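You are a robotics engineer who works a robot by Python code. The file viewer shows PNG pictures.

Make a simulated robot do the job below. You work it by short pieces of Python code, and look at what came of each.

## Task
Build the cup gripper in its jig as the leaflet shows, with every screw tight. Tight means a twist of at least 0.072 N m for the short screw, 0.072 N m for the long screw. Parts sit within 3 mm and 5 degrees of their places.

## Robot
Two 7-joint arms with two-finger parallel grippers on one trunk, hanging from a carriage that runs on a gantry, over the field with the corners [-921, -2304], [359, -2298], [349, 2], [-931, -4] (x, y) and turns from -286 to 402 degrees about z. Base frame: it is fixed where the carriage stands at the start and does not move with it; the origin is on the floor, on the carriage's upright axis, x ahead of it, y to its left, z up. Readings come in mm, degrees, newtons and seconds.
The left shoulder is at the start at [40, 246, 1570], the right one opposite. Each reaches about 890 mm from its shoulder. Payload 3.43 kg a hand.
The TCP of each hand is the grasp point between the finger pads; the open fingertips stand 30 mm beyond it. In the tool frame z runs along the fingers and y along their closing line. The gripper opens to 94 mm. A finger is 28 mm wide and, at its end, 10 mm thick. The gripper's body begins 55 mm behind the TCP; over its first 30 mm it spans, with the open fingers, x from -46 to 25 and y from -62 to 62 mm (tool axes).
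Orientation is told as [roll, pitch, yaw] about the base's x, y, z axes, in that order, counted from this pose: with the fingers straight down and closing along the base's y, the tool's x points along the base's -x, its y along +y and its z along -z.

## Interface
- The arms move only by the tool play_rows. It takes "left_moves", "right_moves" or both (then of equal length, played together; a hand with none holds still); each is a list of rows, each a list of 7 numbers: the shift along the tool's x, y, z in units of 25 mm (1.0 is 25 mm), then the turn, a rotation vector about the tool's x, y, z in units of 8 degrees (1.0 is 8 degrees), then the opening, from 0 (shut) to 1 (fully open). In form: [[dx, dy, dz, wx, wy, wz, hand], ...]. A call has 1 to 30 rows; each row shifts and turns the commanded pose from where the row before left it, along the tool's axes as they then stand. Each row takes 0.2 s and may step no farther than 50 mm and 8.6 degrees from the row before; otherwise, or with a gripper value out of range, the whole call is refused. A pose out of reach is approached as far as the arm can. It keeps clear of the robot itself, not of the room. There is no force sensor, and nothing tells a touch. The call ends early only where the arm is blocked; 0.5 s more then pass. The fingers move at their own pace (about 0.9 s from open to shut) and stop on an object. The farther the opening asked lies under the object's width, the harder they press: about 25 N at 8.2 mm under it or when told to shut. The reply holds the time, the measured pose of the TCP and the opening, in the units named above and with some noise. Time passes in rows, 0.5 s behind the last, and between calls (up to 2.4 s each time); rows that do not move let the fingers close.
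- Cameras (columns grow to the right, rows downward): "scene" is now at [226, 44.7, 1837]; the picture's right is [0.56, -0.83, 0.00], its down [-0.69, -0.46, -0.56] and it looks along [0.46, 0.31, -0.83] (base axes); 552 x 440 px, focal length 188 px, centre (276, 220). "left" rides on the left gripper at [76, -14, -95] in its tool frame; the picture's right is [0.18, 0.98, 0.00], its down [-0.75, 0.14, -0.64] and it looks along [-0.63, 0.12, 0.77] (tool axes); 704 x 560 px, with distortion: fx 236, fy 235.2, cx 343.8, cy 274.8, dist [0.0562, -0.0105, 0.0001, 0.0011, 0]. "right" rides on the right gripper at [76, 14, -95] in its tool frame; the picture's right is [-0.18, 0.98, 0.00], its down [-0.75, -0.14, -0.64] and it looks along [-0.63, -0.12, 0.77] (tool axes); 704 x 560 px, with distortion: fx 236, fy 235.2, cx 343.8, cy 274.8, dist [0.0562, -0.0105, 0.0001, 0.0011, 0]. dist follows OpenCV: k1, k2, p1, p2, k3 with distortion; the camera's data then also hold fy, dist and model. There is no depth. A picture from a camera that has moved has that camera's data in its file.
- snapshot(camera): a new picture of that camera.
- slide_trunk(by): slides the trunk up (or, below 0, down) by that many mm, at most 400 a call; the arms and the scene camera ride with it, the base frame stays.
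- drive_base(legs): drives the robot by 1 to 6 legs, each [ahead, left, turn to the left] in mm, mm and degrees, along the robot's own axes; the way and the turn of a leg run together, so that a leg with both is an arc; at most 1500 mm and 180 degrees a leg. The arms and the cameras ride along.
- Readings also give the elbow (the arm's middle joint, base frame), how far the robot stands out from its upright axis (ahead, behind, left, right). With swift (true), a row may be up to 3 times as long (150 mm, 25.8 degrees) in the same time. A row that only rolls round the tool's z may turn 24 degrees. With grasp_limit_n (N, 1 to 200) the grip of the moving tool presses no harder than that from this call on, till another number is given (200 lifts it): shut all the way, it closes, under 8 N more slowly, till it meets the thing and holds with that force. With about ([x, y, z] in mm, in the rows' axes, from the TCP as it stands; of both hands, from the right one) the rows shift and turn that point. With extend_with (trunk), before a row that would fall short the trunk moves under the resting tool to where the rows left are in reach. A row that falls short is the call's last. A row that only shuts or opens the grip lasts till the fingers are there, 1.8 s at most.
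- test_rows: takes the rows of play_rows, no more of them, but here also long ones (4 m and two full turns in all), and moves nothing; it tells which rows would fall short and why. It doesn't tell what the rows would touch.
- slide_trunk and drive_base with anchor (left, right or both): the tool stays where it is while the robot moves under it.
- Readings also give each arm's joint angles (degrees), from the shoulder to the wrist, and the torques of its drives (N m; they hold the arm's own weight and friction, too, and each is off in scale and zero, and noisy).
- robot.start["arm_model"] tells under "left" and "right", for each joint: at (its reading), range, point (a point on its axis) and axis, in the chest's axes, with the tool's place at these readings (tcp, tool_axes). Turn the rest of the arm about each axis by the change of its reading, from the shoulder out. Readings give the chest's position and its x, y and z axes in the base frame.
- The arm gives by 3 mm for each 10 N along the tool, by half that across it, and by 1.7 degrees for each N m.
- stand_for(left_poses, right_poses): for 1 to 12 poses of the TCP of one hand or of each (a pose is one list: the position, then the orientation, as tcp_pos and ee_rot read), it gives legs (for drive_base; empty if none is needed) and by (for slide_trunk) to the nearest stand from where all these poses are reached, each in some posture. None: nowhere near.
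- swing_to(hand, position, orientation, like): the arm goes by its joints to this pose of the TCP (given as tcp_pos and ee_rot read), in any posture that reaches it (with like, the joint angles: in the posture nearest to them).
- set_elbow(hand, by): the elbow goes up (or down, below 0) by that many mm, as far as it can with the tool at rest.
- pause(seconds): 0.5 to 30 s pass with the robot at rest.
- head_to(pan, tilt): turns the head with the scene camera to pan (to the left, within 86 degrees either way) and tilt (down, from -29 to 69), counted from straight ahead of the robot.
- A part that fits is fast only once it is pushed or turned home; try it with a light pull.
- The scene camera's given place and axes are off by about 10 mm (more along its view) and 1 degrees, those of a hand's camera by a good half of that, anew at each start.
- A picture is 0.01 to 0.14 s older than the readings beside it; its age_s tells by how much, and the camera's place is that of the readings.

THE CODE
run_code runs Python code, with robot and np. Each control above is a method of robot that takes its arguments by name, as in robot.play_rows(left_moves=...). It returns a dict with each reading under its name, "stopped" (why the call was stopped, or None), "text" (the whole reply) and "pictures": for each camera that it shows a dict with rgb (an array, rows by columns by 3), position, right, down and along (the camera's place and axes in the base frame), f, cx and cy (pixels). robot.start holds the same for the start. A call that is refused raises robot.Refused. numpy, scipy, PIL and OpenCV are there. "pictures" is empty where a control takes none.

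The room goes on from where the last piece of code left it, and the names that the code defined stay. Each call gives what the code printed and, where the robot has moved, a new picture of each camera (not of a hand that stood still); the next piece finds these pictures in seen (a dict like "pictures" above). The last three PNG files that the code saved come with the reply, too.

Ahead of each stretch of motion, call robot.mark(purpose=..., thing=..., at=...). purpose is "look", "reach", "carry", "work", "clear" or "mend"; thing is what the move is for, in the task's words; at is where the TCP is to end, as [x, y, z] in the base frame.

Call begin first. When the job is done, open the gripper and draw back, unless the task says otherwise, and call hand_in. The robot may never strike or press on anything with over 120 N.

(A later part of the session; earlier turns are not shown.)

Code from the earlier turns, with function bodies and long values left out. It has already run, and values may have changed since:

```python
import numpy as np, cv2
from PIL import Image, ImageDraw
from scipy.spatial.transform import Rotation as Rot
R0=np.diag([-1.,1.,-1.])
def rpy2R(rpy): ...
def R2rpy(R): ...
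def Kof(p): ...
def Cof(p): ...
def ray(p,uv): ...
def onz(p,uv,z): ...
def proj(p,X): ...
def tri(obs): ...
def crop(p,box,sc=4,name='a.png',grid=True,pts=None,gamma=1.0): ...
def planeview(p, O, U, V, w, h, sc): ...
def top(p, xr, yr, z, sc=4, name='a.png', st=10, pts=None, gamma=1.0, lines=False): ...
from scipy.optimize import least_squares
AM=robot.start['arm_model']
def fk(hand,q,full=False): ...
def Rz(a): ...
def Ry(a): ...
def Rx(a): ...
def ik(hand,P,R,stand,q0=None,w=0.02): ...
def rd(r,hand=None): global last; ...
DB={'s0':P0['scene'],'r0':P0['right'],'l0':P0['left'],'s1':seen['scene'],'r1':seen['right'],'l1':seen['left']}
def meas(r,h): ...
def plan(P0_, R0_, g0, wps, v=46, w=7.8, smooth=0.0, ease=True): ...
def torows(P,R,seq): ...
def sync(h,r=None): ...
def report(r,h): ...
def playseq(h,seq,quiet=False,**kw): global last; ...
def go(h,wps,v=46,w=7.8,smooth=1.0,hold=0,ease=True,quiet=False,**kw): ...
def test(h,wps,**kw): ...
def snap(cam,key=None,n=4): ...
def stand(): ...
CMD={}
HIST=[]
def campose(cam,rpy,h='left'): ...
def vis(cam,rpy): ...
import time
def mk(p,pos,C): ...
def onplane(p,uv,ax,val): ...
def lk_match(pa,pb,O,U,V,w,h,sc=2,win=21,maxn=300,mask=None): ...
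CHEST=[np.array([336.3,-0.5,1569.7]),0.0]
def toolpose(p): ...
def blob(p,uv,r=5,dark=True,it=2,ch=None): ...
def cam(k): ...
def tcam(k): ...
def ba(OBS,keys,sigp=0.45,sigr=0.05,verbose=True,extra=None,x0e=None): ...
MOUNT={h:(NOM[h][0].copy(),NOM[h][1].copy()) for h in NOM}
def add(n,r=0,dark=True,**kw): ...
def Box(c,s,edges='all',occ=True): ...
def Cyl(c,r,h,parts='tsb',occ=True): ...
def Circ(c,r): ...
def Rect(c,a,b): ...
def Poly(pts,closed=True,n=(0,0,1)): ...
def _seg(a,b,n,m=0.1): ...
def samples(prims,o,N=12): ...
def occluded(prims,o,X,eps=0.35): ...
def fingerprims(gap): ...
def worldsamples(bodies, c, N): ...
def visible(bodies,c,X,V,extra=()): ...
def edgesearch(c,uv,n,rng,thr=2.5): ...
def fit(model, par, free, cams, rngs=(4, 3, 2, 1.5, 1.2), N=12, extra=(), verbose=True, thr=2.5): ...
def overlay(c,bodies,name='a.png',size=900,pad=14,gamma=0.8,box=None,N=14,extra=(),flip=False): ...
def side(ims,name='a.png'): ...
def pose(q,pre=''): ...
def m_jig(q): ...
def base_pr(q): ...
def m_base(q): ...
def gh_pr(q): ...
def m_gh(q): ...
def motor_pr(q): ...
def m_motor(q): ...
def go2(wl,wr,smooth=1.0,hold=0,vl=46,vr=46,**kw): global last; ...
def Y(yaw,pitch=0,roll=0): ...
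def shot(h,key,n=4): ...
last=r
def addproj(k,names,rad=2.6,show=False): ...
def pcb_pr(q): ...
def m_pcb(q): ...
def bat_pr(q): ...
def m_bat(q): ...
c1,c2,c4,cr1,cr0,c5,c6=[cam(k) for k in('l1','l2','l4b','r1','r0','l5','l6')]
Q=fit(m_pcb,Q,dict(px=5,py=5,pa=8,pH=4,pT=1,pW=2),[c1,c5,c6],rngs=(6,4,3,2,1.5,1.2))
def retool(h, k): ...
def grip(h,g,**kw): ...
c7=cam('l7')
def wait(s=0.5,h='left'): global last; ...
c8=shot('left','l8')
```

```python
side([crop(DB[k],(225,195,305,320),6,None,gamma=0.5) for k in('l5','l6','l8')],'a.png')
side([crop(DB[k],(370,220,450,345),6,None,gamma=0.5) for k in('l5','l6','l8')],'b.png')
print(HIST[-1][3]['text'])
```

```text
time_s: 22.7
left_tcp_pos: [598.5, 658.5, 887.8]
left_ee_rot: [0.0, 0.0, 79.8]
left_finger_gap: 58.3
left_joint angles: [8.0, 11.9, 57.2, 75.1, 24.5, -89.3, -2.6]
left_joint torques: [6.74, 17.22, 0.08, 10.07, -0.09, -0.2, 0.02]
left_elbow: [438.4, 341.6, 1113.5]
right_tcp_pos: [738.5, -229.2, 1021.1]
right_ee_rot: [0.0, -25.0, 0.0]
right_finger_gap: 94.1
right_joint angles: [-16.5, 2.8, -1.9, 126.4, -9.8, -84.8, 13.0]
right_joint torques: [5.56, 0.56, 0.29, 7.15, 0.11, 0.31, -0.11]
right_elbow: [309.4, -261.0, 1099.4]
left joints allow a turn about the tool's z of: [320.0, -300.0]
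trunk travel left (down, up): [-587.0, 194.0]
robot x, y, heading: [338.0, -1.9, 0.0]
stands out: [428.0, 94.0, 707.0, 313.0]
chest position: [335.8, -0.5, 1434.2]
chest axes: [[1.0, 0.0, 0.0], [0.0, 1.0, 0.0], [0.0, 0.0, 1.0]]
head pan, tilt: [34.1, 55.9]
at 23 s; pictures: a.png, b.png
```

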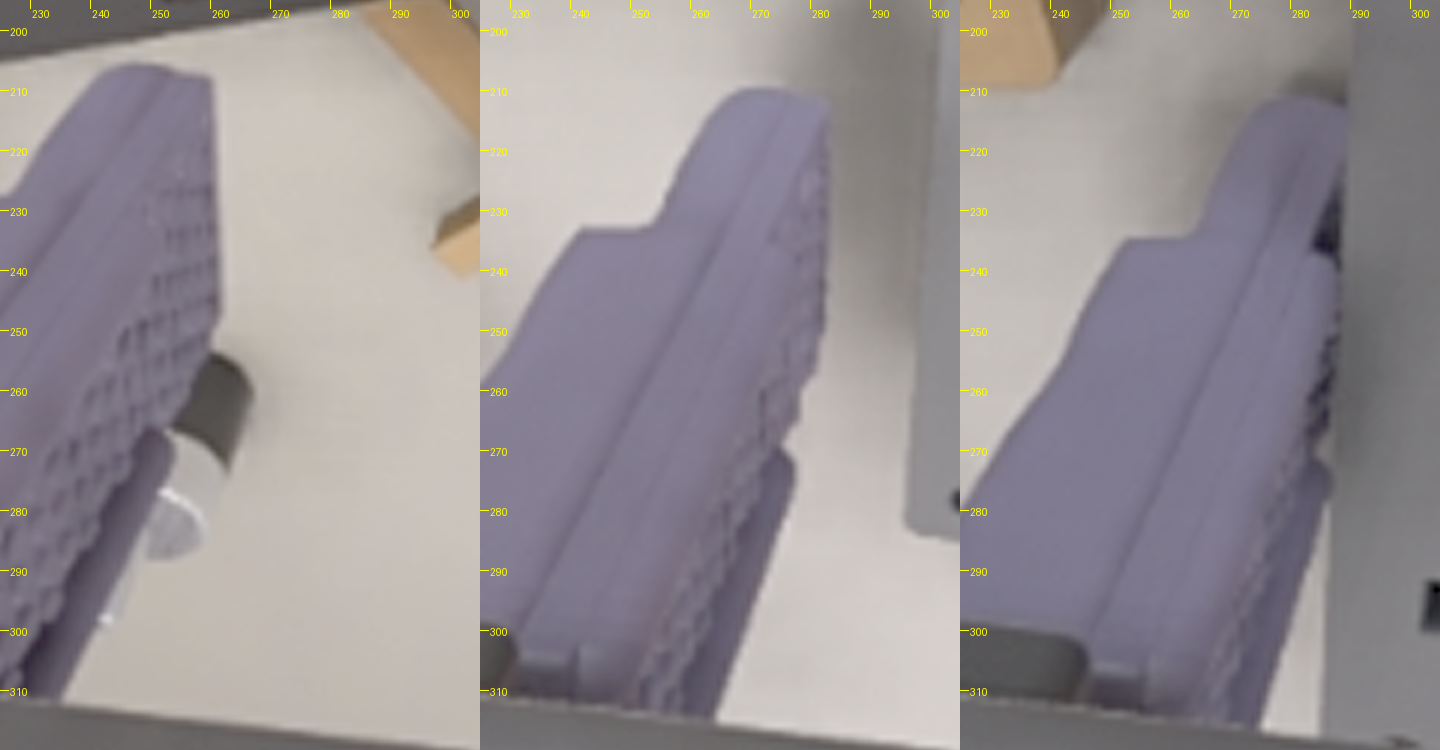

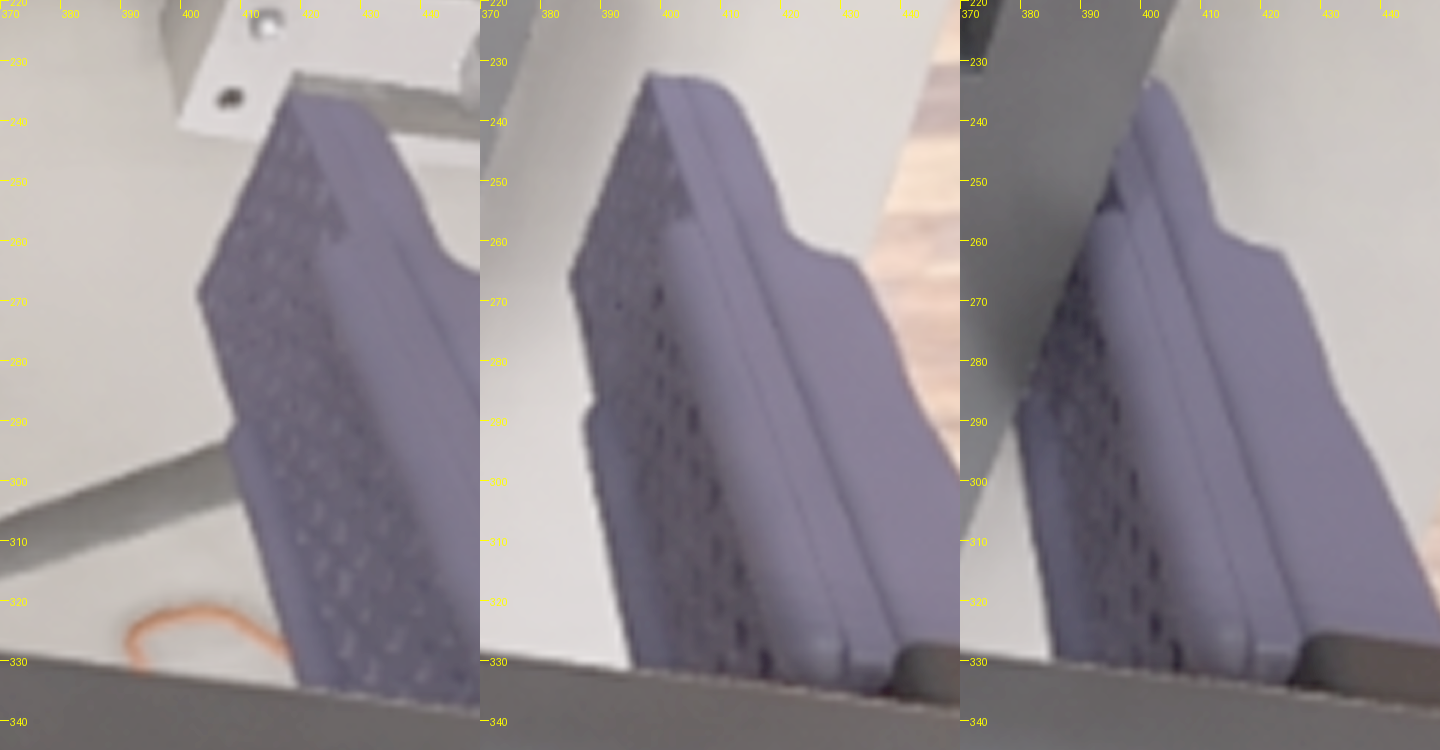

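```python
def fcam(k,s):
    c=tcam(k);c['position']=c['position']-np.array([0,s*DB[k]['gap']/2,0]);return c
for nm,s,o in [('tip near +',1,dict(l5=(418,235.5),l6=(398,232))),('tip far +',1,dict(l5=(402.8,268.7),l6=(384.8,266))),('rail far +',1,dict(l5=(407.7,293),l6=(387.5,289.5),l8=(379.7,288.5))),
   ('rail near +',1,dict(l5=(424,261),l6=(402,257),l8=(393.3,255.3))),('shoulder +',1,dict(l5=(457,268),l6=(432.5,263),l8=(423.5,261.7))),('tip near -',-1,dict(l5=(260,208),l6=(283.2,212))),('rail far -',-1,dict(l5=(254,268.5),l6=(277.3,272),l8=(287,274))),('shoulder -',-1,dict(l5=(211.5,228.5),l6=(241.7,233),l8=(252.5,234.7)))]:
    print(nm,tri([(fcam(k,s),uv) for k,uv in o.items()]))
print(DB['l5']['gap'],DB['l6']['gap'],DB['l8']['gap'])
JA=Q['ja']-180
hov=np.array([Q['jx'],Q['jy'],888+11.3+11.6+8])
test('left',[((598.8,656.6,950),None,None),((640,430,955),Y(JA),None),(hov,None,None)])
```

```text
tip near + (array([14.71, -0.4 , 27.68]), [array([ 0. , -0.1]), array([-0. ,  0.1])])
tip far + (array([-11.56,  -0.48,  27.69]), [array([-0.,  0.]), array([ 0., -0.])])
rail far + (array([-13.  ,  -1.16,   5.73]), [array([-0. , -0.3]), array([0.2, 0.3]), array([-0.2,  0.1])])
rail near + (array([10.51, -0.13,  7.64]), [array([ 0.1, -0.4]), array([0.1, 0.1]), array([-0.2,  0.4])])
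shoulder + (array([17.17, 11.08, -4.08]), [array([ 0. , -0.7]), array([0.4, 0.5]), array([-0.4,  0.2])])
tip near - (array([15.15,  0.08, 26.65]), [array([ 0. , -0.1]), array([-0. ,  0.1])])
rail far - (array([-9.23,  2.24,  2.87]), [array([-0.1,  0.3]), array([0.2, 0.2]), array([-0.1, -0.5])])
shoulder - (array([ 15.89, -13.04,  -2.52]), [array([ 0.2, -0.3]), array([-0.5,  0.1]), array([0.3, 0.3])])
93.6 68.4 58.2
26 rows: left hand would fall short: row 12, 13, 14, 15, 16, 17, 18, 19, 20, 21, 22, 23, 24 (row 12: joint 5, 7 at its end (1 is at the shoulder); short by 8.0 mm and 6.0 degrees; another posture of the arm reaches the last pose; with extend_with the robot looks for a place from which the rows are in reach)
at 23 s; pictures: scene
```

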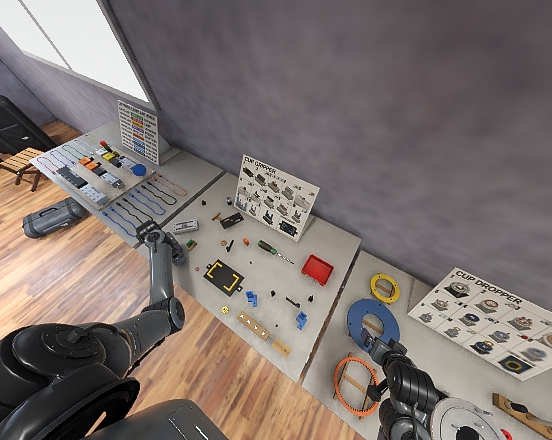

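```python
st=stand()
def simpath(h,wps,q0=None,st=None,every=2):
    q=np.array(last[h+'_joint angles'] if q0 is None else q0);st=st or stand()
    for i,(P,R,g) in enumerate(plan(*CMD[h],wps,smooth=1.0)):
        q,e=ik(h,P,R,st,q,w=0.05)
        if i%every==0: print(i+1,P.round(),R2rpy(R).round(),q.round(),round(e,1),(Rz(st[3])@fk(h,q,True)[2][3]+st[:3]).round())
simpath('left',[((598.8,656.6,950),None,None),((640,430,955),Y(JA),None),(hov,None,None)])
r=test('left',[((598.8,656.6,950),None,None),((598.8,656.6,955),Y(JA),None)]);print(r.keys())
r=test('left',[((598.8,656.6,950),None,None),((648,400,955),None,None)])
r=test('left',[((598.8,656.6,950),None,None),((648,400,955),Y(40),None),((648,383,950),Y(JA),None)])
r=test('left',[((598.8,656.6,950),None,None),((648,520,955),Y(175),None),((648,383,950),Y(JA),None)])
```

```text
1 [599. 657. 910.] [ 0.  0. 80.] [  7.  12.  56.  79.  25. -93.  -2.] 0.0 [ 431.  342. 1113.]
3 [601. 645. 950.] [ 0.  0. 71.] [   4.   12.   53.   88.   23. -100.   -5.] 0.0 [ 416.  340. 1110.]
5 [605. 625. 951.] [ 0.  0. 56.] [   3.    9.   53.   92.   17. -101.  -15.] 0.0 [ 410.  324. 1105.]
7 [608. 605. 951.] [ 0.  0. 41.] [   2.    6.   53.   95.   11. -101.  -24.] 0.0 [ 406.  308. 1101.]
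9 [612. 584. 952.] [ 0.  0. 26.] [   1.    4.   53.   98.    5. -102.  -33.] 0.0 [ 402.  292. 1098.]
11 [616. 564. 952.] [ 0.  0. 10.] [   1.    1.   53.  101.   -0. -102.  -42.] 0.0 [ 399.  277. 1096.]
13 [619. 544. 952.] [ 0.  0. -5.] [   0.   -2.   53.  103.   -6. -103.  -52.] 0.0 [ 397.  261. 1095.]
15 [623. 523. 953.] [  0.   0. -20.] [   0.   -4.   53.  106.  -12. -103.  -61.] 0.0 [ 396.  247. 1095.]
17 [627. 503. 953.] [  0.   0. -35.] [  -0.   -6.   52.  108.  -17. -103.  -71.] 0.0 [ 394.  233. 1095.]
19 [630. 483. 954.] [  0.   0. -50.] [  -0.   -9.   52.  109.  -23. -103.  -81.] 0.0 [ 393.  219. 1095.]
21 [634. 462. 954.] [  0.   0. -66.] [  -0.  -11.   51.  111.  -28. -104.  -90.] 0.0 [ 392.  206. 1097.]
23 [638. 442. 955.] [  0.   0. -81.] [  -1.  -13.   51.  112.  -33. -104. -100.] 0.0 [ 392.  194. 1098.]
25 [645. 401. 932.] [  0.   0. -90.] [  -5.  -13.   43.  111.  -37. -100.  -98.] 0.0 [ 368.  188. 1099.]
25 rows: every row is in reach
dict_keys(['stopped', 'text', 'every row is in reach', 'pictures'])
9 rows: every row is in reach
25 rows: left hand would fall short: row 13, 14, 15, 16, 17, 18, 19, 20, 21, 22, 23, 24, 25 (row 13: joint 2, 7 at its end (1 is at the shoulder); short by 2.0 mm and 4.0 degrees; another posture of the arm reaches the last pose; with extend_with the robot looks for a place from which the rows are in reach)
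27 rows: every row is in reach
at 23 s; pictures: scene
```

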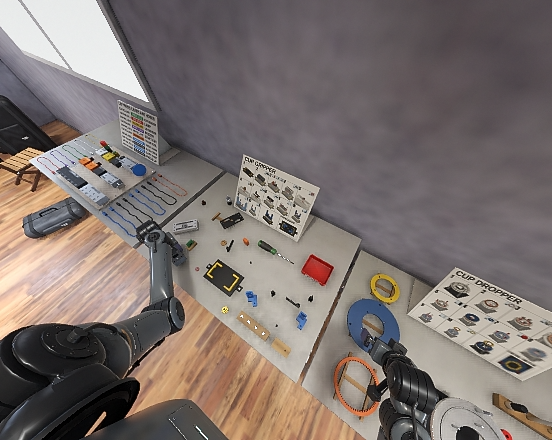

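```python
up=((598.8,656.6,950),None,None)
for yaw in (40,0,-30,-60,-89.7):
    print(yaw,end=' ');test('left',[up,((648,383,950),Y(yaw),None)])
for y in (620,560,500):
    print('turn by',y,end=' ');test('left',[up,((630,y,955),Y(JA),None),((648,383,950),None,None)])
print('far');test('left',[up,((740,500,965),Y(-20),None),((680,390,950),Y(JA),None),(hov,None,None)])
```

```text
40 9 rows: every row is in reach
0 13 rows: left hand would fall short: row 13 (row 13: joint 2, 7 at its end (1 is at the shoulder); short by 10.0 mm and 3.0 degrees; another posture of the arm reaches the last pose; with extend_with the robot looks for a place from which the rows are in reach)
-30 17 rows: left hand would fall short: row 13, 14, 15, 16, 17 (row 13: joint 5, 7 at its end (1 is at the shoulder); short by 18.0 mm and 7.0 degrees; another posture of the arm reaches the last pose; with extend_with the robot looks for a place from which the rows are in reach)
-60 21 rows: left hand would fall short: row 12, 13, 14, 15, 16, 17, 18, 19, 20, 21 (row 12: joint 5, 7 at its end (1 is at the shoulder); short by 6.0 mm and 3.0 degrees; another posture of the arm reaches the last pose; with extend_with the robot looks for a place from which the rows are in reach)
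-89.7 25 rows: left hand would fall short: row 12, 13, 14, 15, 16, 17, 18, 19, 20, 21, 22, 23, 24, 25 (row 12: joint 5, 7 at its end (1 is at the shoulder); short by 6.0 mm and 4.0 degrees; another posture of the arm reaches the last pose; with extend_with the robot looks for a place from which the rows are in reach)
turn by 620 30 rows: left hand would fall short: row 29 (row 29: the arm would meet the robot's body; short by 10.0 mm and 0.0 degrees; another posture of the arm reaches the last pose; with extend_with the robot looks for a place from which the rows are in reach)
turn by 560 28 rows: left hand would fall short: row 27 (row 27: the arm would meet the robot's body; short by 19.0 mm and 0.0 degrees; another posture of the arm reaches the last pose; with extend_with the robot looks for a place from which the rows are in reach)
turn by 500 27 rows: left hand would fall short: row 12, 13, 14, 15, 16, 17, 18, 19, 20, 21, 22, 23, 24 (row 12: joint 5, 7 at its end (1 is at the shoulder); short by 7.0 mm and 7.0 degrees; another posture of the arm reaches the last pose; with extend_with the robot looks for a place from which the rows are in reach)
far
26 rows: left hand would fall short: row 15, 16, 17, 18, 19, 20, 21, 22, 23, 24 (row 15: joint 5, 7 at its end (1 is at the shoulder); short by 13.0 mm and 8.0 degrees; another posture of the arm reaches the last pose; with extend_with the robot looks for a place from which the rows are in reach)
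at 23 s; pictures: scene
```

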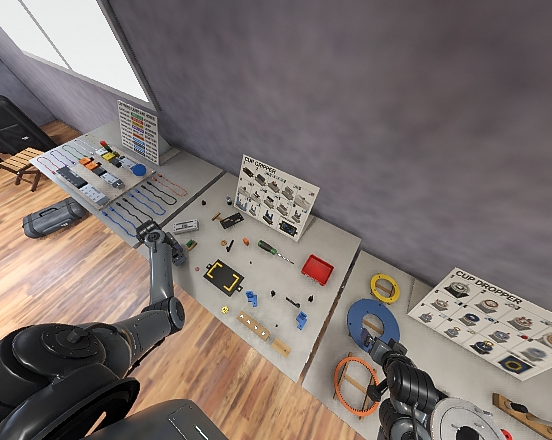

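```python
def swivel(h,q):
    P,R,pts=fk(h,q,True);S,E,W=pts[1],pts[3],pts[4]
    n=(W-S)/np.linalg.norm(W-S);d=np.array([0,0,-1.]);d-=n*(d@n);d/=np.linalg.norm(d);e=E-S;e-=n*(e@n)
    return np.degrees(np.arctan2(np.cross(d,e)@n,d@e)),E
for k in ['l1','l2','l3','l4b','l5','l5b','l6','l7','r1','r2']:
    print(k,DB[k]['q'],swivel(DB[k]['cam'],DB[k]['q']))
def iksw(h,P,R,st,sw,q0):
    x,y,z,hd=st;C=Rz(hd);Pl=C.T@(np.array(P,float)-[x,y,z]);Rl=C.T@R;lo,hi=np.array(AM[h]['range']).T
    def f(q):
        p,r=fk(h,q);return np.r_[p-Pl,Rot.from_matrix(r@Rl.T).as_rotvec()*200,0.1*(swivel(h,q)[0]-sw)]
    s=least_squares(f,np.clip(q0,lo+2.1,hi-2.1),bounds=(lo+2,hi-2),max_nfev=80);return s.x,np.linalg.norm(s.fun[:6])
for cz in (1435,1500,1570,1625):
    for z in (900,960,1020):
        for sw in (10,25):
            q,e=iksw('left',(648,383,z),Y(0),(336,-.5,cz,0),sw,[0,5,30,90,10,-70,-30]);print(cz,z,sw,q.round(),round(e,1),round(swivel('left',q)[0]))
```

```text
l1 [-31.8, -4.3, 10.6, 131.2, 12.0, -99.4, -23.0] (np.float64(4.73998991717975), array([-112.16,  226.48, -303.68]))
l2 [11.5, -5.3, 44.2, 102.3, 12.1, -94.2, -56.5] (np.float64(-15.179960399804242), array([ 129.6 ,  236.56, -328.08]))
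l3 [43.3, -5.7, 73.0, 63.5, -8.2, -55.7, -66.1] (np.float64(-55.60912835234853), array([ 279.87,  242.25, -241.25]))
l4b [42.7, -1.2, 55.1, 40.0, 14.4, -44.7, -64.7] (np.float64(-43.98128944379685), array([ 283.2 ,  264.69, -237.21]))
l5 [36.7, 9.1, 54.2, 47.6, 49.4, -58.8, -54.2] (np.float64(-29.975751490621427), array([ 252.18,  324.77, -254.1 ]))
l5b [29.8, 20.8, 20.0, 63.0, 83.7, -94.3, -65.6] (np.float64(7.62751816674542), array([ 220.99,  376.46, -256.97]))
l6 [5.0, 12.8, 54.1, 83.6, 26.1, -97.7, -1.2] (np.float64(4.3334725740321804), array([  86.54,  345.91, -321.95]))
l7 [8.0, 11.9, 57.2, 75.1, 24.5, -89.3, -2.6] (np.float64(-0.4978565742673254), array([ 102.13,  341.73, -320.58]))
r1 [12.7, -7.8, -45.9, 93.4, 12.2, -108.2, 34.7] (np.float64(-4.53540994467335), array([ 134.36, -177.94, -319.68]))
r2 [-17.3, 10.0, -9.0, 105.7, -2.8, -62.4, 15.8] (np.float64(-14.055386253764457), array([ -29.95, -300.2 , -328.56]))
1435 900 10 [-11.   4.   7. 104.  64. -96. -70.] 0.0 10
1435 900 25 [  -9.   10.    1.  101.   82. -100.  -82.] 0.1 17
1435 960 10 [ -15.    2.   16.  117.   26. -104.  -40.] 0.0 10
1435 960 25 [ -15.   15.    2.  114.   59. -108.  -56.] 0.0 25
1435 1020 10 [ -12.   -2.   22.  125.    8. -113.  -30.] 0.5 5
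1435 1020 25 [ -13.    1.   20.  125.   14. -113.  -32.] 0.9 8
1500 900 10 [-12.  -1.  30.  95. -40. -82.  11.] 0.0 10
1500 900 25 [-11.  11.  22.  90. -68. -74.  46.] 0.0 25
1500 960 10 [-10.   5.   7. 102.  71. -96. -76.] 0.0 10
1500 960 25 [ -9.   8.   3. 100.  82. -98. -84.] 0.1 14
1500 1020 10 [ -15.    2.   15.  116.   28. -103.  -41.] 0.0 10
1500 1020 25 [ -15.   15.    1.  113.   61. -107.  -57.] 0.0 25
1570 900 10 [-11.   0.  24.  82. -14. -71.  -9.] 0.0 10
1570 900 25 [-12.   9.  18.  80. -34. -68.  16.] 0.0 25
1570 960 10 [-12.  -1.  28.  93. -33. -80.   5.] 0.0 10
1570 960 25 [-12.  11.  22.  89. -61. -74.  40.] 0.0 25
1570 1020 10 [ -7.   4.   7.  98.  82. -95. -88.] 0.0 8
1570 1020 25 [ -7.   4.   6.  98.  82. -95. -88.] 0.2 8
1625 900 10 [ -7.   2.  22.  68.  -9. -62. -13.] 0.0 10
1625 900 25 [ -8.  10.  14.  67. -22. -59.   7.] 0.0 25
1625 960 10 [-11.   0.  24.  83. -15. -72.  -9.] 0.0 10
1625 960 25 [-12.   9.  18.  81. -35. -68.  17.] 0.0 25
1625 1020 10 [-12.  -1.  29.  94. -36. -81.   7.] 0.0 10
1625 1020 25 [-11.  11.  22.  89. -64. -74.  43.] 0.0 25
at 23 s; pictures: none, as the robot has not moved
```

```python
robot.mark(purpose='carry',thing='base (dark housing)',at=[Q['jx'],Q['jy'],900])
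def slide(by,anchor=None):
    global last
    z0=last['chest position'][2]
    r=robot.slide_trunk(by=by,**({'anchor':anchor} if anchor else {}));last=r
    CHEST[0]=np.array([CHEST[0][0],CHEST[0][1],846.9+(-r['trunk travel left (down, up)'][0])])
    for h in CMD:
        if anchor not in (h,'both'):
            CMD[h][0]=CMD[h][0]+[0,0,by]
        report(r,h)
    print(r['trunk travel left (down, up)'],r['chest position'],[l for l in r['text'].split('\n') if 'reach' in l])
    return r
slide(140)
c9=shot('left','l9')
def held(model,pre,q,k,free=('x','y','z','a','rx','ry'),sig=3,**kw):
    q=dict(q);[q.setdefault(pre+n,0.) for n in('rx','ry','a')]
    return fit(model,q,{pre+n:sig for n in free},[cam(k)],**kw)
def intool(q,pre,k):
    P,R=pose(q,pre);p=DB[k];Pt,Rt=p['tool'] if 'tool' in p else toolpose(p);return Rt.T@(P-Pt),Rt.T@R
def setpose(q,pre,P,R):
    q=dict(q);q[pre+'x'],q[pre+'y'],q[pre+'z']=P
    a=np.degrees(np.arctan2(R[1,0],R[0,0]))
    for _ in range(3):
        e=Rot.from_matrix(R@Rz(-a)).as_euler('xyz',degrees=True);a+=e[2]
    q[pre+'a']=a;q[pre+'rx'],q[pre+'ry']=e[:2];return q
def fromtool(q,pre,k,G):
    p=DB[k];Pt,Rt=p['tool'] if 'tool' in p else toolpose(p);return setpose(q,pre,Pt+Rt@G[0],Rt@G[1])
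def showG(G): print('in tool',G[0],Rot.from_matrix(R0.T@G[1]).as_euler('xyz',degrees=True))
G8=intool(held(m_base,'b',Q,'l8'),'b','l8');showG(G8)
q=held(m_base,'b',fromtool(Q,'b','l9',G8),'l9');G=intool(q,'b','l9');showG(G)
overlay(c9,m_base(q),'a.png',700)
retool('left','l9')
test('left',[((640,430,975),Y(JA),None),(hov,None,None)])
```

```text
left t=25.5 stop=None P=[ 599.2  657.5 1028.1] rpy=[0.0, 0.0, 79.8] gap=58.2 dP=[0.43 0.93 0.1 ] dR=[-0.    0.    0.11]
   q=[7.6, 11.8, 57.6, 75.8, 21.1, -89.7, 0.4] tq=[6.66, 18.73, -0.1, 11.86, 0.01, -0.15, 0.04] chestz=1570.7
right t=25.5 stop=None P=[ 738.7 -229.5 1159. ] rpy=[0.0, -24.8, 0.0] gap=94.1 dP=[-1.3  0.5 -1. ] dR=[0.  0.2 0. ]
   q=[-16.6, 3.0, -2.3, 126.6, -8.4, -84.9, 12.1] tq=[5.91, 0.14, 0.53, 7.33, 0.05, 0.25, -0.14] chestz=1570.7
[-727.0, 54.0] [336.4, 0.5, 1570.7] []
bx=597.84(0.17) by=657.27(0.08) bz=850.26(0.10) ba=79.72(0.06) brx=-0.01(0.10) bry=-0.06(0.31) | n=[205] med=0.18
in tool [ 1.08  0.2  38.27] [-0.   -0.   -0.06]
bx=598.30(0.16) by=656.76(0.08) bz=990.47(0.10) ba=79.77(0.05) brx=-0.21(0.10) bry=-0.15(0.29) | n=[205] med=0.17
in tool [ 1.18  0.16 38.18] [-0.04  0.08 -0.05]
25 rows: every row is in reach
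at 26 s; pictures: scene, right, left, a.png
```

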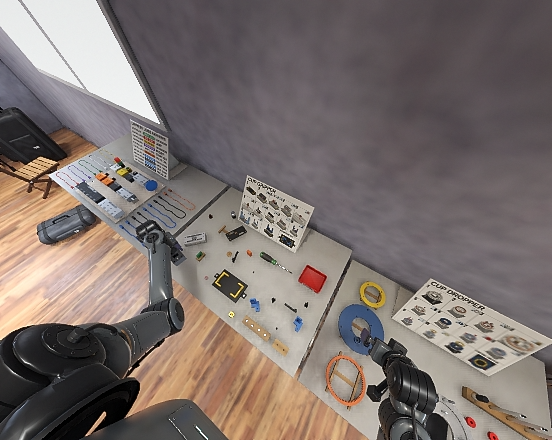

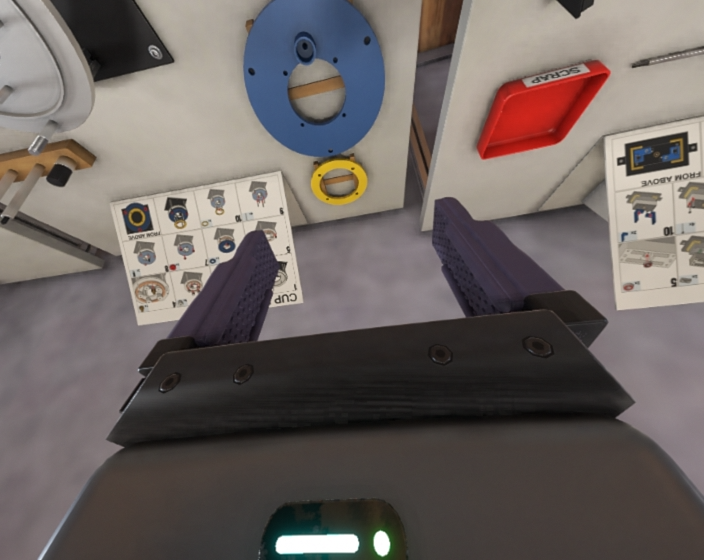

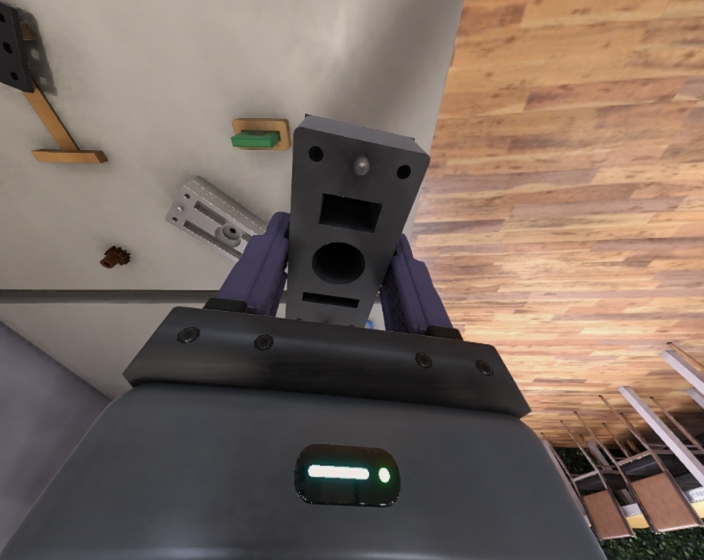

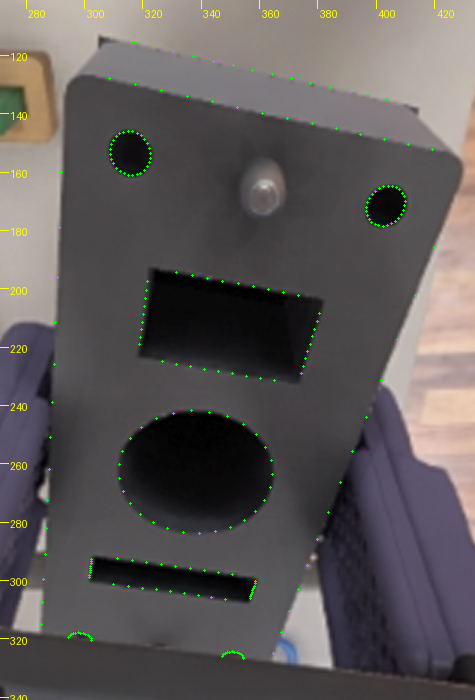

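```python
def toolfor(G,Pp,Rp):
    Rt=Rp@G[1].T; return np.array(Pp,float)-Rt@G[0],Rt
GB=(G[0],R0.T)   # held square
Ph,Rh=toolfor(GB,(Q['jx'],Q['jy'],870.4+2.3+10),Rz(JA))
seq=plan(*CMD['left'],[((640,430,975),Rh,None),(Ph,None,None)],smooth=1.5)
playseq('left',seq[:14]); shot('left','l10')
playseq('left',seq[14:]+[seq[-1]]); c11=shot('left','l11')
q=held(m_base,'b',fromtool(Q,'b','l11',G),'l11');showG(intool(q,'b','l11'))
qj=fit(m_jig,Q,dict(jx=3,jy=3,jz=3,ja=2),[c11],extra=m_base(q))
qj10=fit(m_jig,Q,dict(jx=3,jy=3,jz=3,ja=2),[cam('l10')],extra=m_base(fromtool(Q,'b','l10',G)))
overlay(c11,m_base(q)+m_jig(qj),'a.png',1000)
Image.fromarray(DB['l10']['rgb'][:340]).resize((1408,680),Image.BICUBIC).save('b.png')
```

```text
left t=29.4 stop=None P=[626.2 522.4 995.6] rpy=[-0.1, 0.0, -22.7] gap=58.2 dP=[ 2.62  2.01 -0.67] dR=[ 0.01  0.03 -0.23]
   q=[-2.2, -1.1, 51.6, 89.8, -23.0, -87.5, -51.3] tq=[5.99, 11.3, 0.19, 11.35, 0.05, -0.09, 0.06] chestz=1570.8
left t=32.2 stop=None P=[650.3 383.3 919.9] rpy=[-0.2, 0.4, -89.6] gap=58.2 dP=[ 2.03  1.41 -0.98] dR=[0.4  0.2  0.07]
   q=[-12.2, 7.1, 19.9, 83.4, -34.0, -71.2, -75.4] tq=[5.11, 6.43, 1.99, 10.93, -0.14, -0.13, 0.0] chestz=1573.8
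bx=650.23(0.16) by=384.41(0.07) bz=882.01(0.10) ba=-89.60(0.05) brx=0.31(0.09) bry=0.12(0.29) | n=[205] med=0.17
in tool [ 1.18  0.12 38.11] [-0.01  0.06 -0.04]
jx=648.26(0.16) jy=381.86(0.05) jz=853.11(0.64) ja=90.43(0.06) | n=[104] med=0.27
jx=648.34(0.09) jy=382.29(0.17) jz=849.48(0.23) ja=90.32(0.05) | n=[266] med=0.12
at 32 s; pictures: scene, left, a.png, b.png
```

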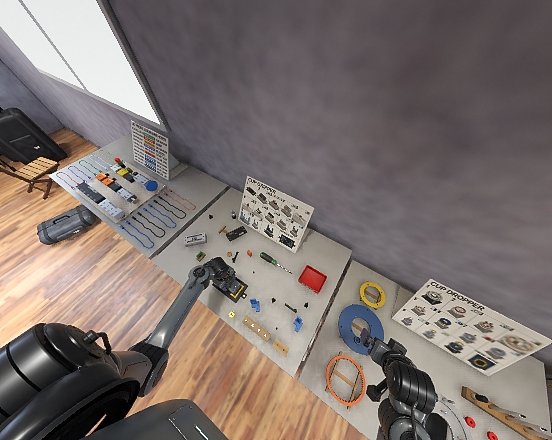

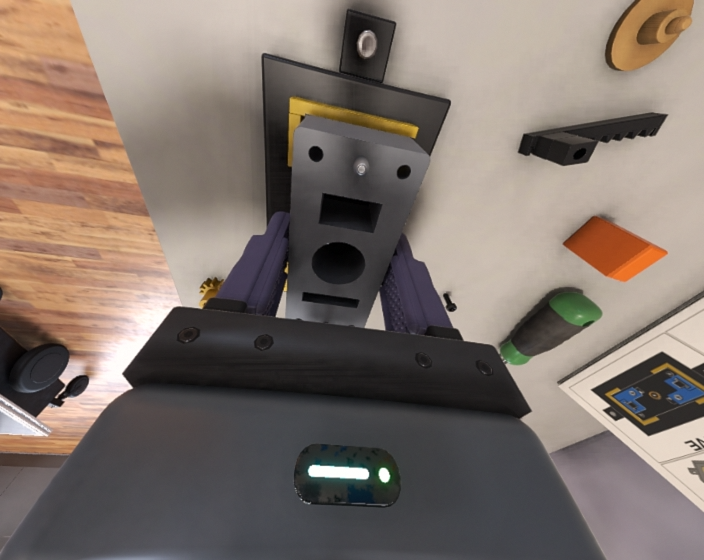

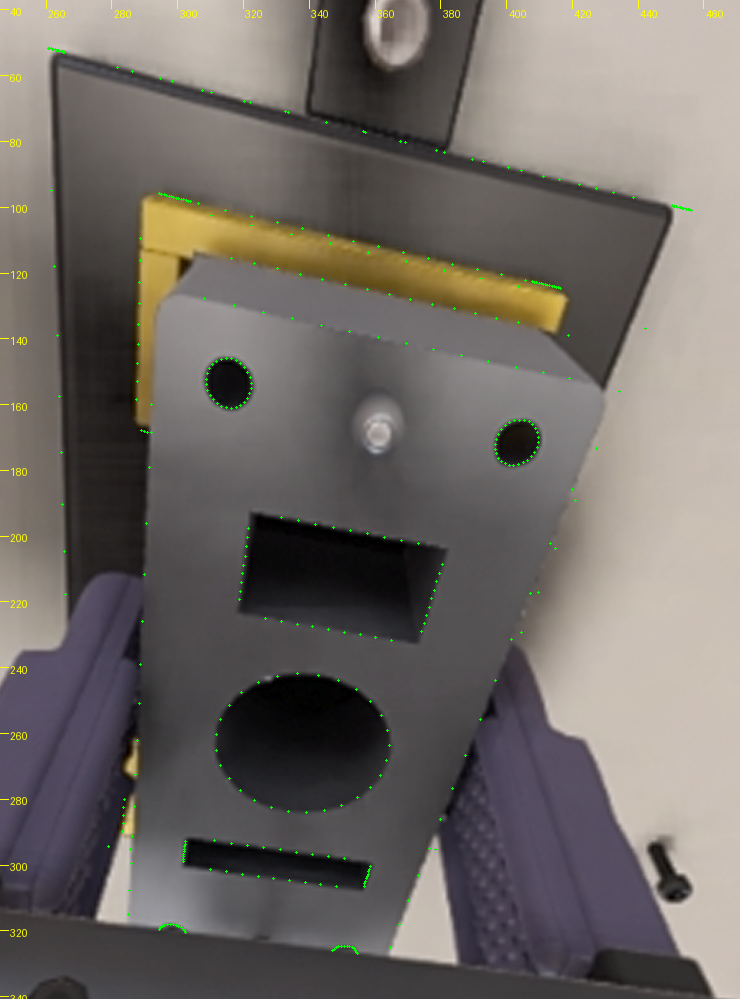

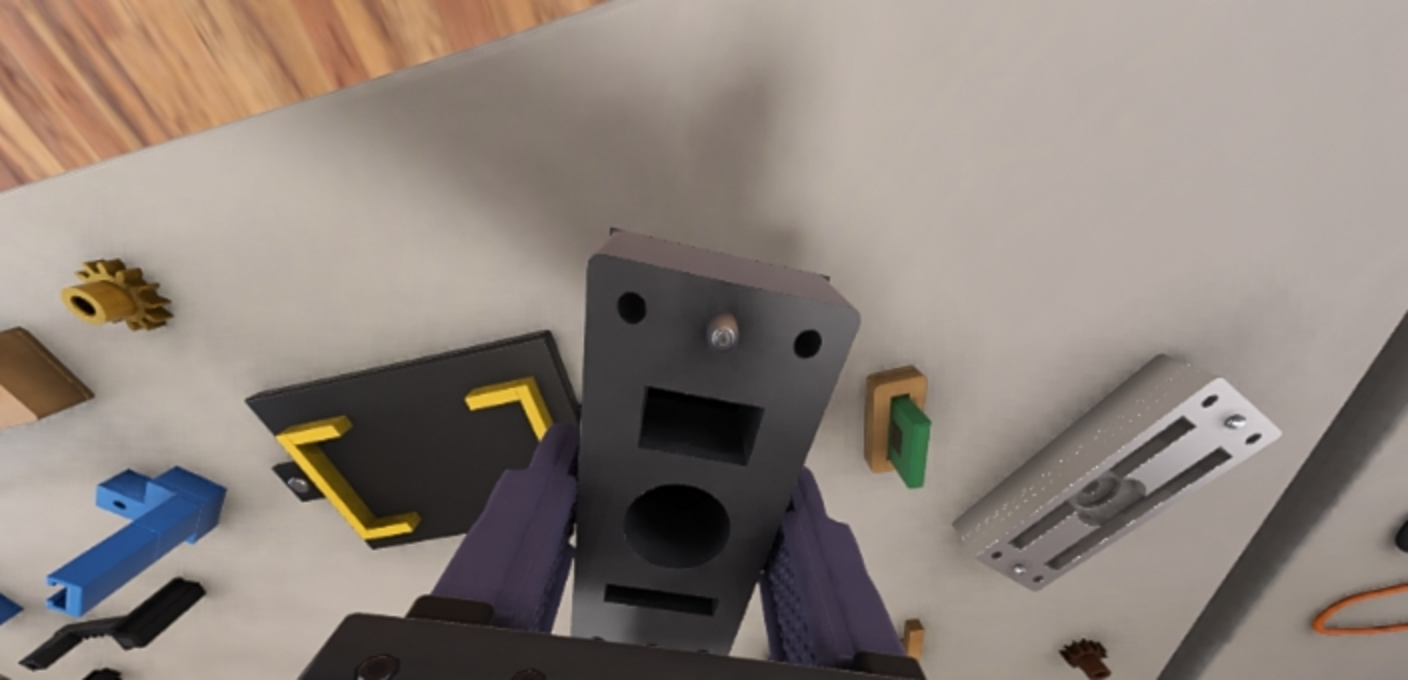

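```python
lib7=r'''
def fitall(model,par,free,keys,sig=0.5,mount=(),rngs=(3,2,1.5,1.2),N=10,extra=None,verbose=True,commit=True,thr=2.5,sigr=0.04,msig=(1,1,1,.15,.15,.15),fixed=()):
    # model(q,k)->bodies seen in picture k; each picture's tool pose is free with a prior at its readings
    par=dict(par);names=list(free);n0=len(names);p0=np.array([par[n] for n in names],float)
    TP={k:toolpose(DB[k]) for k in keys};M0={h:MOUNT[h] for h in MOUNT}
    d0=[]
    for k in keys:
        t=DB[k].get('tool',TP[k]);d0+=list(t[0]-TP[k][0])+list(np.degrees(Rot.from_matrix(t[1]@TP[k][1].T).as_rotvec()))
    x=np.r_[p0,d0,np.zeros(6*len(mount))];xp=np.r_[p0,np.zeros(6*len(keys)+6*len(mount))]
    sg=np.r_[[free[n] for n in names],np.ravel([[DB[k].get('sig',sig)]*3+[sigr]*3 for k in keys]),list(msig)*len(mount)]
    for j,k in enumerate(keys):
        if k in fixed: xp[n0+6*j:n0+6*j+6]=x[n0+6*j:n0+6*j+6];sg[n0+6*j:n0+6*j+6]=1e-3
    om=n0+6*len(keys)
    def Qx(x): q=dict(par);q.update(zip(names,x[:n0]));return q
    def Mx(x,h):
        if h not in mount: return M0[h]
        d=x[om+6*mount.index(h):][:6];return M0[h][0]+d[:3],Rot.from_rotvec(np.radians(d[3:])).as_matrix()@M0[h][1]
    def Tx(x,j): d=x[n0+6*j:][:6];t=TP[keys[j]];return t[0]+d[:3],Rot.from_rotvec(np.radians(d[3:])).as_matrix()@t[1]
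    def Cx(x,j):
        p=DB[keys[j]];P,R=Tx(x,j);m=Mx(x,p['cam']);return mk(p,P+R@m[0],R@m[1])
    def Bx(x,j):
        q=Qx(x);q['_tool']=Tx(x,j);return model(q,keys[j])
    for rng in rngs:
        D=[]
        for j,k in enumerate(keys):
            c=Cx(x,j);bs=Bx(x,j);X,T,V=worldsamples(bs,c,N);V=visible(bs,c,X,V,extra(k) if extra else ());idx=np.where(V)[0]
            if len(idx)==0: D.append(None);continue
            uv=proj(c,X[idx]);t=proj(c,X[idx]+0.1*T[idx])-uv;t/=np.linalg.norm(t,axis=1)[:,None]+1e-12;n=np.stack([-t[:,1],t[:,0]],1)
            off,ok,st=edgesearch(c,uv,n,rng,thr);idx=idx[ok]
            if len(idx)==0: D.append(None);continue
            qq=(uv+n*off[:,None])[ok];n=n[ok];w=np.minimum(1,st[ok]/10.)**0.5/0.5
            def res(x,X=None):
                c=Cx(x,j)
                if X is None: X=worldsamples(Bx(x,j),c,N)[0]
                return ((proj(c,X[idx])-qq)*n).sum(1)*w
            r0=res(x);J=np.zeros((len(idx),len(x)))
            cols=list(range(n0))+list(range(n0+6*j,n0+6*j+6))+([] if DB[k]['cam'] not in mount else list(range(om+6*mount.index(DB[k]['cam']),om+6*mount.index(DB[k]['cam'])+6)))
            for i in cols:
                y=x.copy();y[i]+=0.01;J[:,i]=(res(y)-r0)/0.01
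            D.append((r0,J))
        r0=np.concatenate([d[0] for d in D if d]);J=np.vstack([d[1] for d in D if d]);dx=np.zeros(len(x));cs=max(1.0,rng/1.5)
        for it in range(12):
            r=r0+J@dx;w=1/(1+(r/(cs*(2.0 if it<3 else 1)))**2);H=J.T@(J*w[:,None])+np.diag(1/sg**2)
            dx=-np.linalg.solve(H,J.T@(w*r0)+(x-xp)/sg**2)
        x=x+dx
    if verbose:
        sd=np.sqrt(np.diag(np.linalg.inv(H)))
        print(' '.join(f'{n}={v:.2f}({d:.2f})' for n,v,d in zip(names,x,sd)))
        for j,k in enumerate(keys):
            if verbose>=1: print('  ',k,x[n0+6*j:][:6],'n',len(D[j][0]) if D[j] else 0,'med %.2f'%(np.median(np.abs(D[j][0]+D[j][1]@dx))*0.5 if D[j] else 0))
        for i,h in enumerate(mount): print('  mount',h,x[om+6*i:][:6],'+-',sd[om+6*i:][:6])
    if commit:
        for j,k in enumerate(keys): DB[k]['tool']=Tx(x,j)
        for h in mount: MOUNT[h]=Mx(x,h)
    return Qx(x)
def heldbody(pr,q,pre):
    P,R=pose(q,pre);Pt,Rt=q['_tool'];return (pr,Pt+Rt@R0.T@P,Rt@R0.T@R)
'''
open('lib7.py','w').write(lib7); exec(lib7)
Q.update(px=676,py=626,pa=90,pT=6.5,pW=34,pH=45,pz=850)
Q.update(hbx=-1.18,hby=0.15,hbz=-38.15,hba=0,hbrx=0,hbry=0)
def scene1(q,k):
    b=[]
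    if k in('l1','r0','r1','l10','l11'): b+=m_jig(q)
    if k in('l1','l5','l6'): b+=m_base(q)
    if k in('l8','l9','l10','l11'): b+=[heldbody(base_pr(q),q,'hb')]
    if k in('l1','l2','l5','l6','l8','l9','l10'): b+=m_gh(q)
    if k in('l1','l2','r1','l11'): b+=m_bat(q)
    if k in('l2','l4b'): b+=m_motor(q)
    return b
Q.update(oz=848,ox=839,mx=990.5,mz=850)
fr=dict(jx=2,jy=2,jz=2,ja=1,jt=1,jh=1,ja_=1,jb_=1,jw=1,jl=2,jL=2,jW=2,bx=2,by=2,bz=2,ba=1,bH=1,L=1,W=1,hx=.5,hy=.5,gx=2,gy=2,gz=2,ga=1,gH=1,ox=3,oy=3,oz=2,oa=3,oH=2,oT=1,oW=1,mx=3,my=3,mz=2,mH=2,hbx=1,hby=1,hbz=1,hba=.5,batx=1,pcx=1,sl=1,s0=1,s1=1)
t0=time.time()
Q1=fitall(scene1,Q,fr,['l1','l2','l4b','r0','r1','l5','l6','l8','l9','l10','l11'],mount=['left','right'],rngs=(4,3,2,1.5,1.2))
print(time.time()-t0)
c=cam('l11');q=dict(Q1,_tool=DB['l11']['tool']);overlay(c,scene1(q,'l11'),'a.png',1400)
```

```text
jx=647.26(0.26) jy=382.40(0.25) jz=848.43(0.63) ja=90.30(0.06) jt=11.52(0.33) jh=11.57(0.12) ja_=120.81(0.20) jb_=55.05(0.15) jw=5.99(0.08) jl=31.44(0.09) jL=159.49(0.21) jW=98.63(0.18) bx=598.77(0.28) by=656.36(0.27) bz=850.17(0.55) ba=79.70(0.07) bH=33.41(0.18) L=120.30(0.12) W=54.11(0.07) hx=52.19(0.05) hy=18.08(0.02) gx=733.33(0.34) gy=725.04(0.32) gz=847.93(0.56) ga=137.34(0.07) gH=32.84(0.13) ox=838.59(0.38) oy=403.33(0.33) oz=849.36(0.61) oa=-8.04(0.32) oH=41.01(0.15) oT=13.87(0.16) oW=25.87(0.08) mx=989.66(0.65) my=648.77(0.59) mz=849.63(0.91) mH=44.10(0.29) hbx=-1.89(0.24) hby=-0.34(0.26) hbz=-38.14(0.51) hba=-0.12(0.06) batx=-30.08(0.05) pcx=28.19(0.06) sl=86.12(0.11) s0=10.04(0.07) s1=20.78(0.07)
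   l1 [-0.08 -0.23 -0.18 -0.04  0.03 -0.02] n 795 med 0.12
   l2 [-0.38  0.16  0.76  0.01  0.01  0.  ] n 369 med 0.10
   l4b [-0.17  0.3  -0.11 -0.   -0.01  0.  ] n 67 med 0.19
   r0 [ 0.26 -0.04  0.29  0.01 -0.02 -0.01] n 97 med 0.14
   r1 [-0.38  0.03 -0.13 -0.01  0.02  0.01] n 191 med 0.09
   l5 [ 0.16 -0.16  0.79  0.01 -0.01  0.02] n 323 med 0.08
   l6 [ 0.36  0.34 -0.4   0.    0.01  0.02] n 295 med 0.12
   l8 [ 0.19 -0.12 -0.08 -0.    0.01  0.  ] n 241 med 0.13
   l9 [-0.13 -0.14 -0.22 -0.    0.01 -0.  ] n 269 med 0.15
   l10 [-0.08 -0.2  -0.81 -0.02  0.    0.01] n 580 med 0.11
   l11 [ 0.36  0.15 -0.01  0.01 -0.02 -0.03] n 330 med 0.12
  mount left [ 0.43 -0.53  0.39 -0.09  0.01  0.07] +- [0.24 0.26 0.49 0.03 0.03 0.06]
  mount right [ 0.47 -0.06 -0.65  0.    0.07  0.  ] +- [0.71 0.67 0.77 0.09 0.08 0.07]
14.457036972045898
at 32 s; pictures: a.png
```

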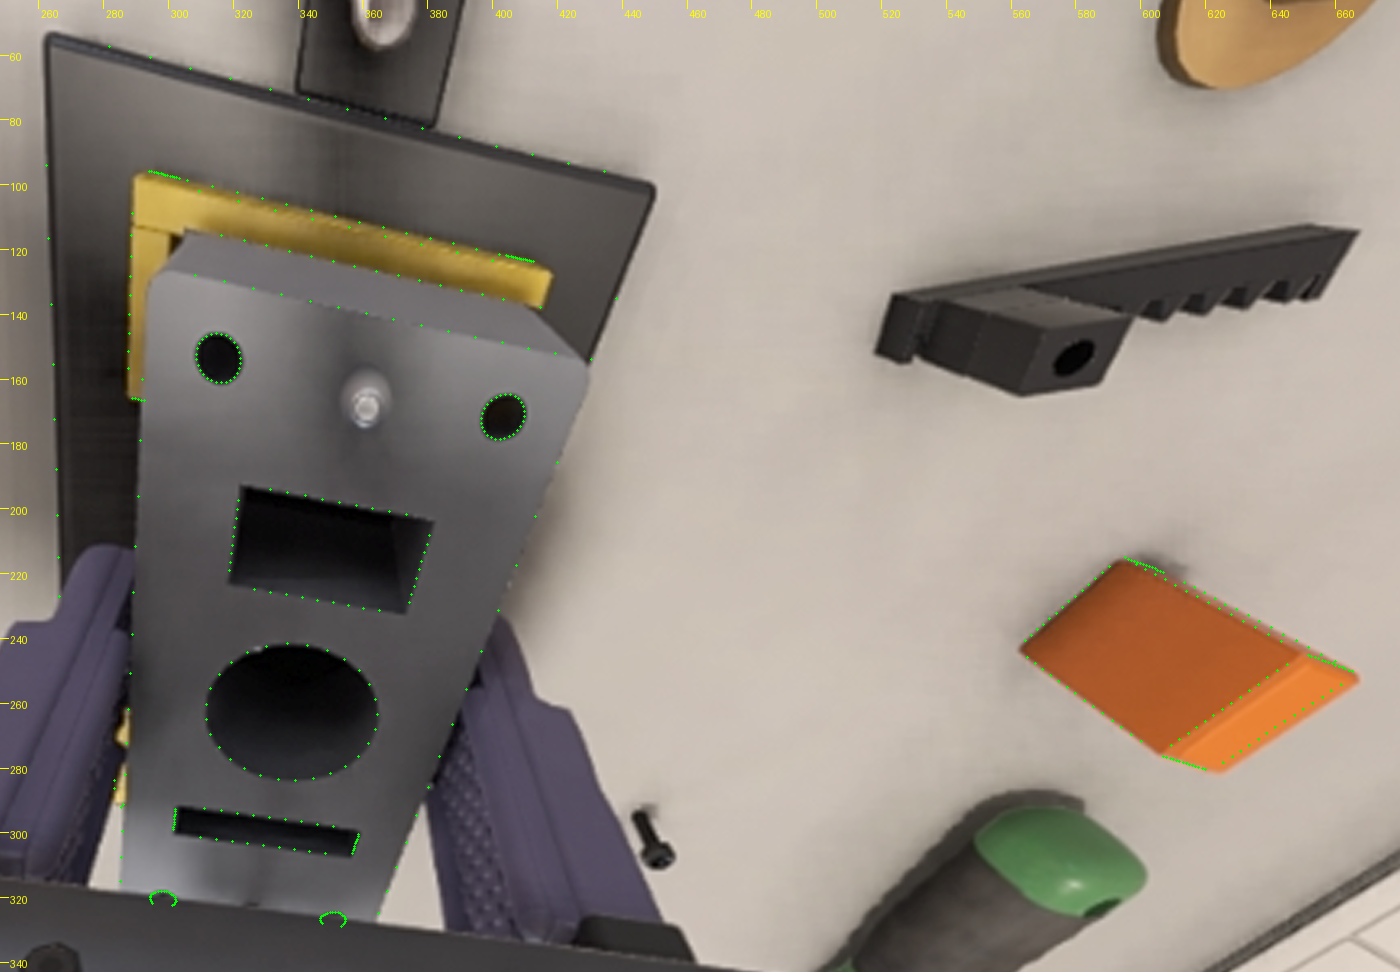

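```python
Q.update({k:v for k,v in Q1.items() if k!='_tool'})
def Gof(q,pre): P,R=pose(q,pre);return R0.T@P,R0.T@R
def setG(q,pre,G): q.update(setpose(q,pre,R0@G[0],R0@G[1]))
def toolof(k): p=DB[k];return p['tool'] if 'tool' in p else toolpose(p)
def where(k,G):
    Pt,Rt=toolof(k);P=Pt+Rt@G[0];R=Rt@G[1];q=setpose({},'',P,R);print(k,'part at',P,'a %.2f rx %.2f ry %.2f'%(q['a'],q['rx'],q['ry']));return P,R
GB=Gof(Q,'hb');where('l11',GB)
JC=np.array([Q['jx'],Q['jy']]);JA=Q['ja']-180;JT=Q['jz']+Q['jt'];print(JC,JA,JT,JT+Q['jh'])
retool('left','l11')
go('left',[(*toolfor(GB,(*JC,JT+Q['jh']+2.0+2.0),Rz(JA)),None,10)],hold=1)
shot('left','l12')
def sc12(q,k): return m_jig(q)+m_bat(q)+[heldbody(base_pr(q),q,'hb')]
q=fitall(sc12,Q,dict(hbx=.3,hby=.3),['l12'],sig=1)
where('l12',Gof(q,'hb'));print(CMD['left'][0],toolof('l12')[0],DB['l12']['Pfk'])
overlay(cam('l12'),sc12(q,0) if 0 else sc12(dict(q,_tool=toolof('l12')),0),'a.png',1200,box=(250,40,470,200))
```

```text
l11 part at [650.13 385.27 881.97] a -89.71 rx 0.26 ry 0.10
[647.26 382.4 ] -89.70034751491477 859.9542514594269 871.5236844568132
left t=32.8 stop=None P=[646.6 379.6 913.2] rpy=[-0.2, 0.4, -89.6] gap=58.2 dP=[-1.02 -0.92 -0.47] dR=[ 0.4   0.2  -0.02]
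   q=[-12.7, 7.6, 18.6, 82.6, -32.8, -69.9, -75.3] tq=[4.57, 6.62, 2.3, 10.78, -0.13, 0.03, 0.05] chestz=1573.8
hbx=-1.90(0.03) hby=-0.36(0.03)
   l12 [ 0.45  0.48 -0.    0.02  0.    0.04] n 296 med 0.16
l12 part at [646.35 381.88 874.86] a -89.71 rx 0.29 ry 0.15
[647.62 380.52 913.67] [646.83 379.79 912.99] [645.8  379.87 912.39]
at 33 s; pictures: scene, left, a.png
```

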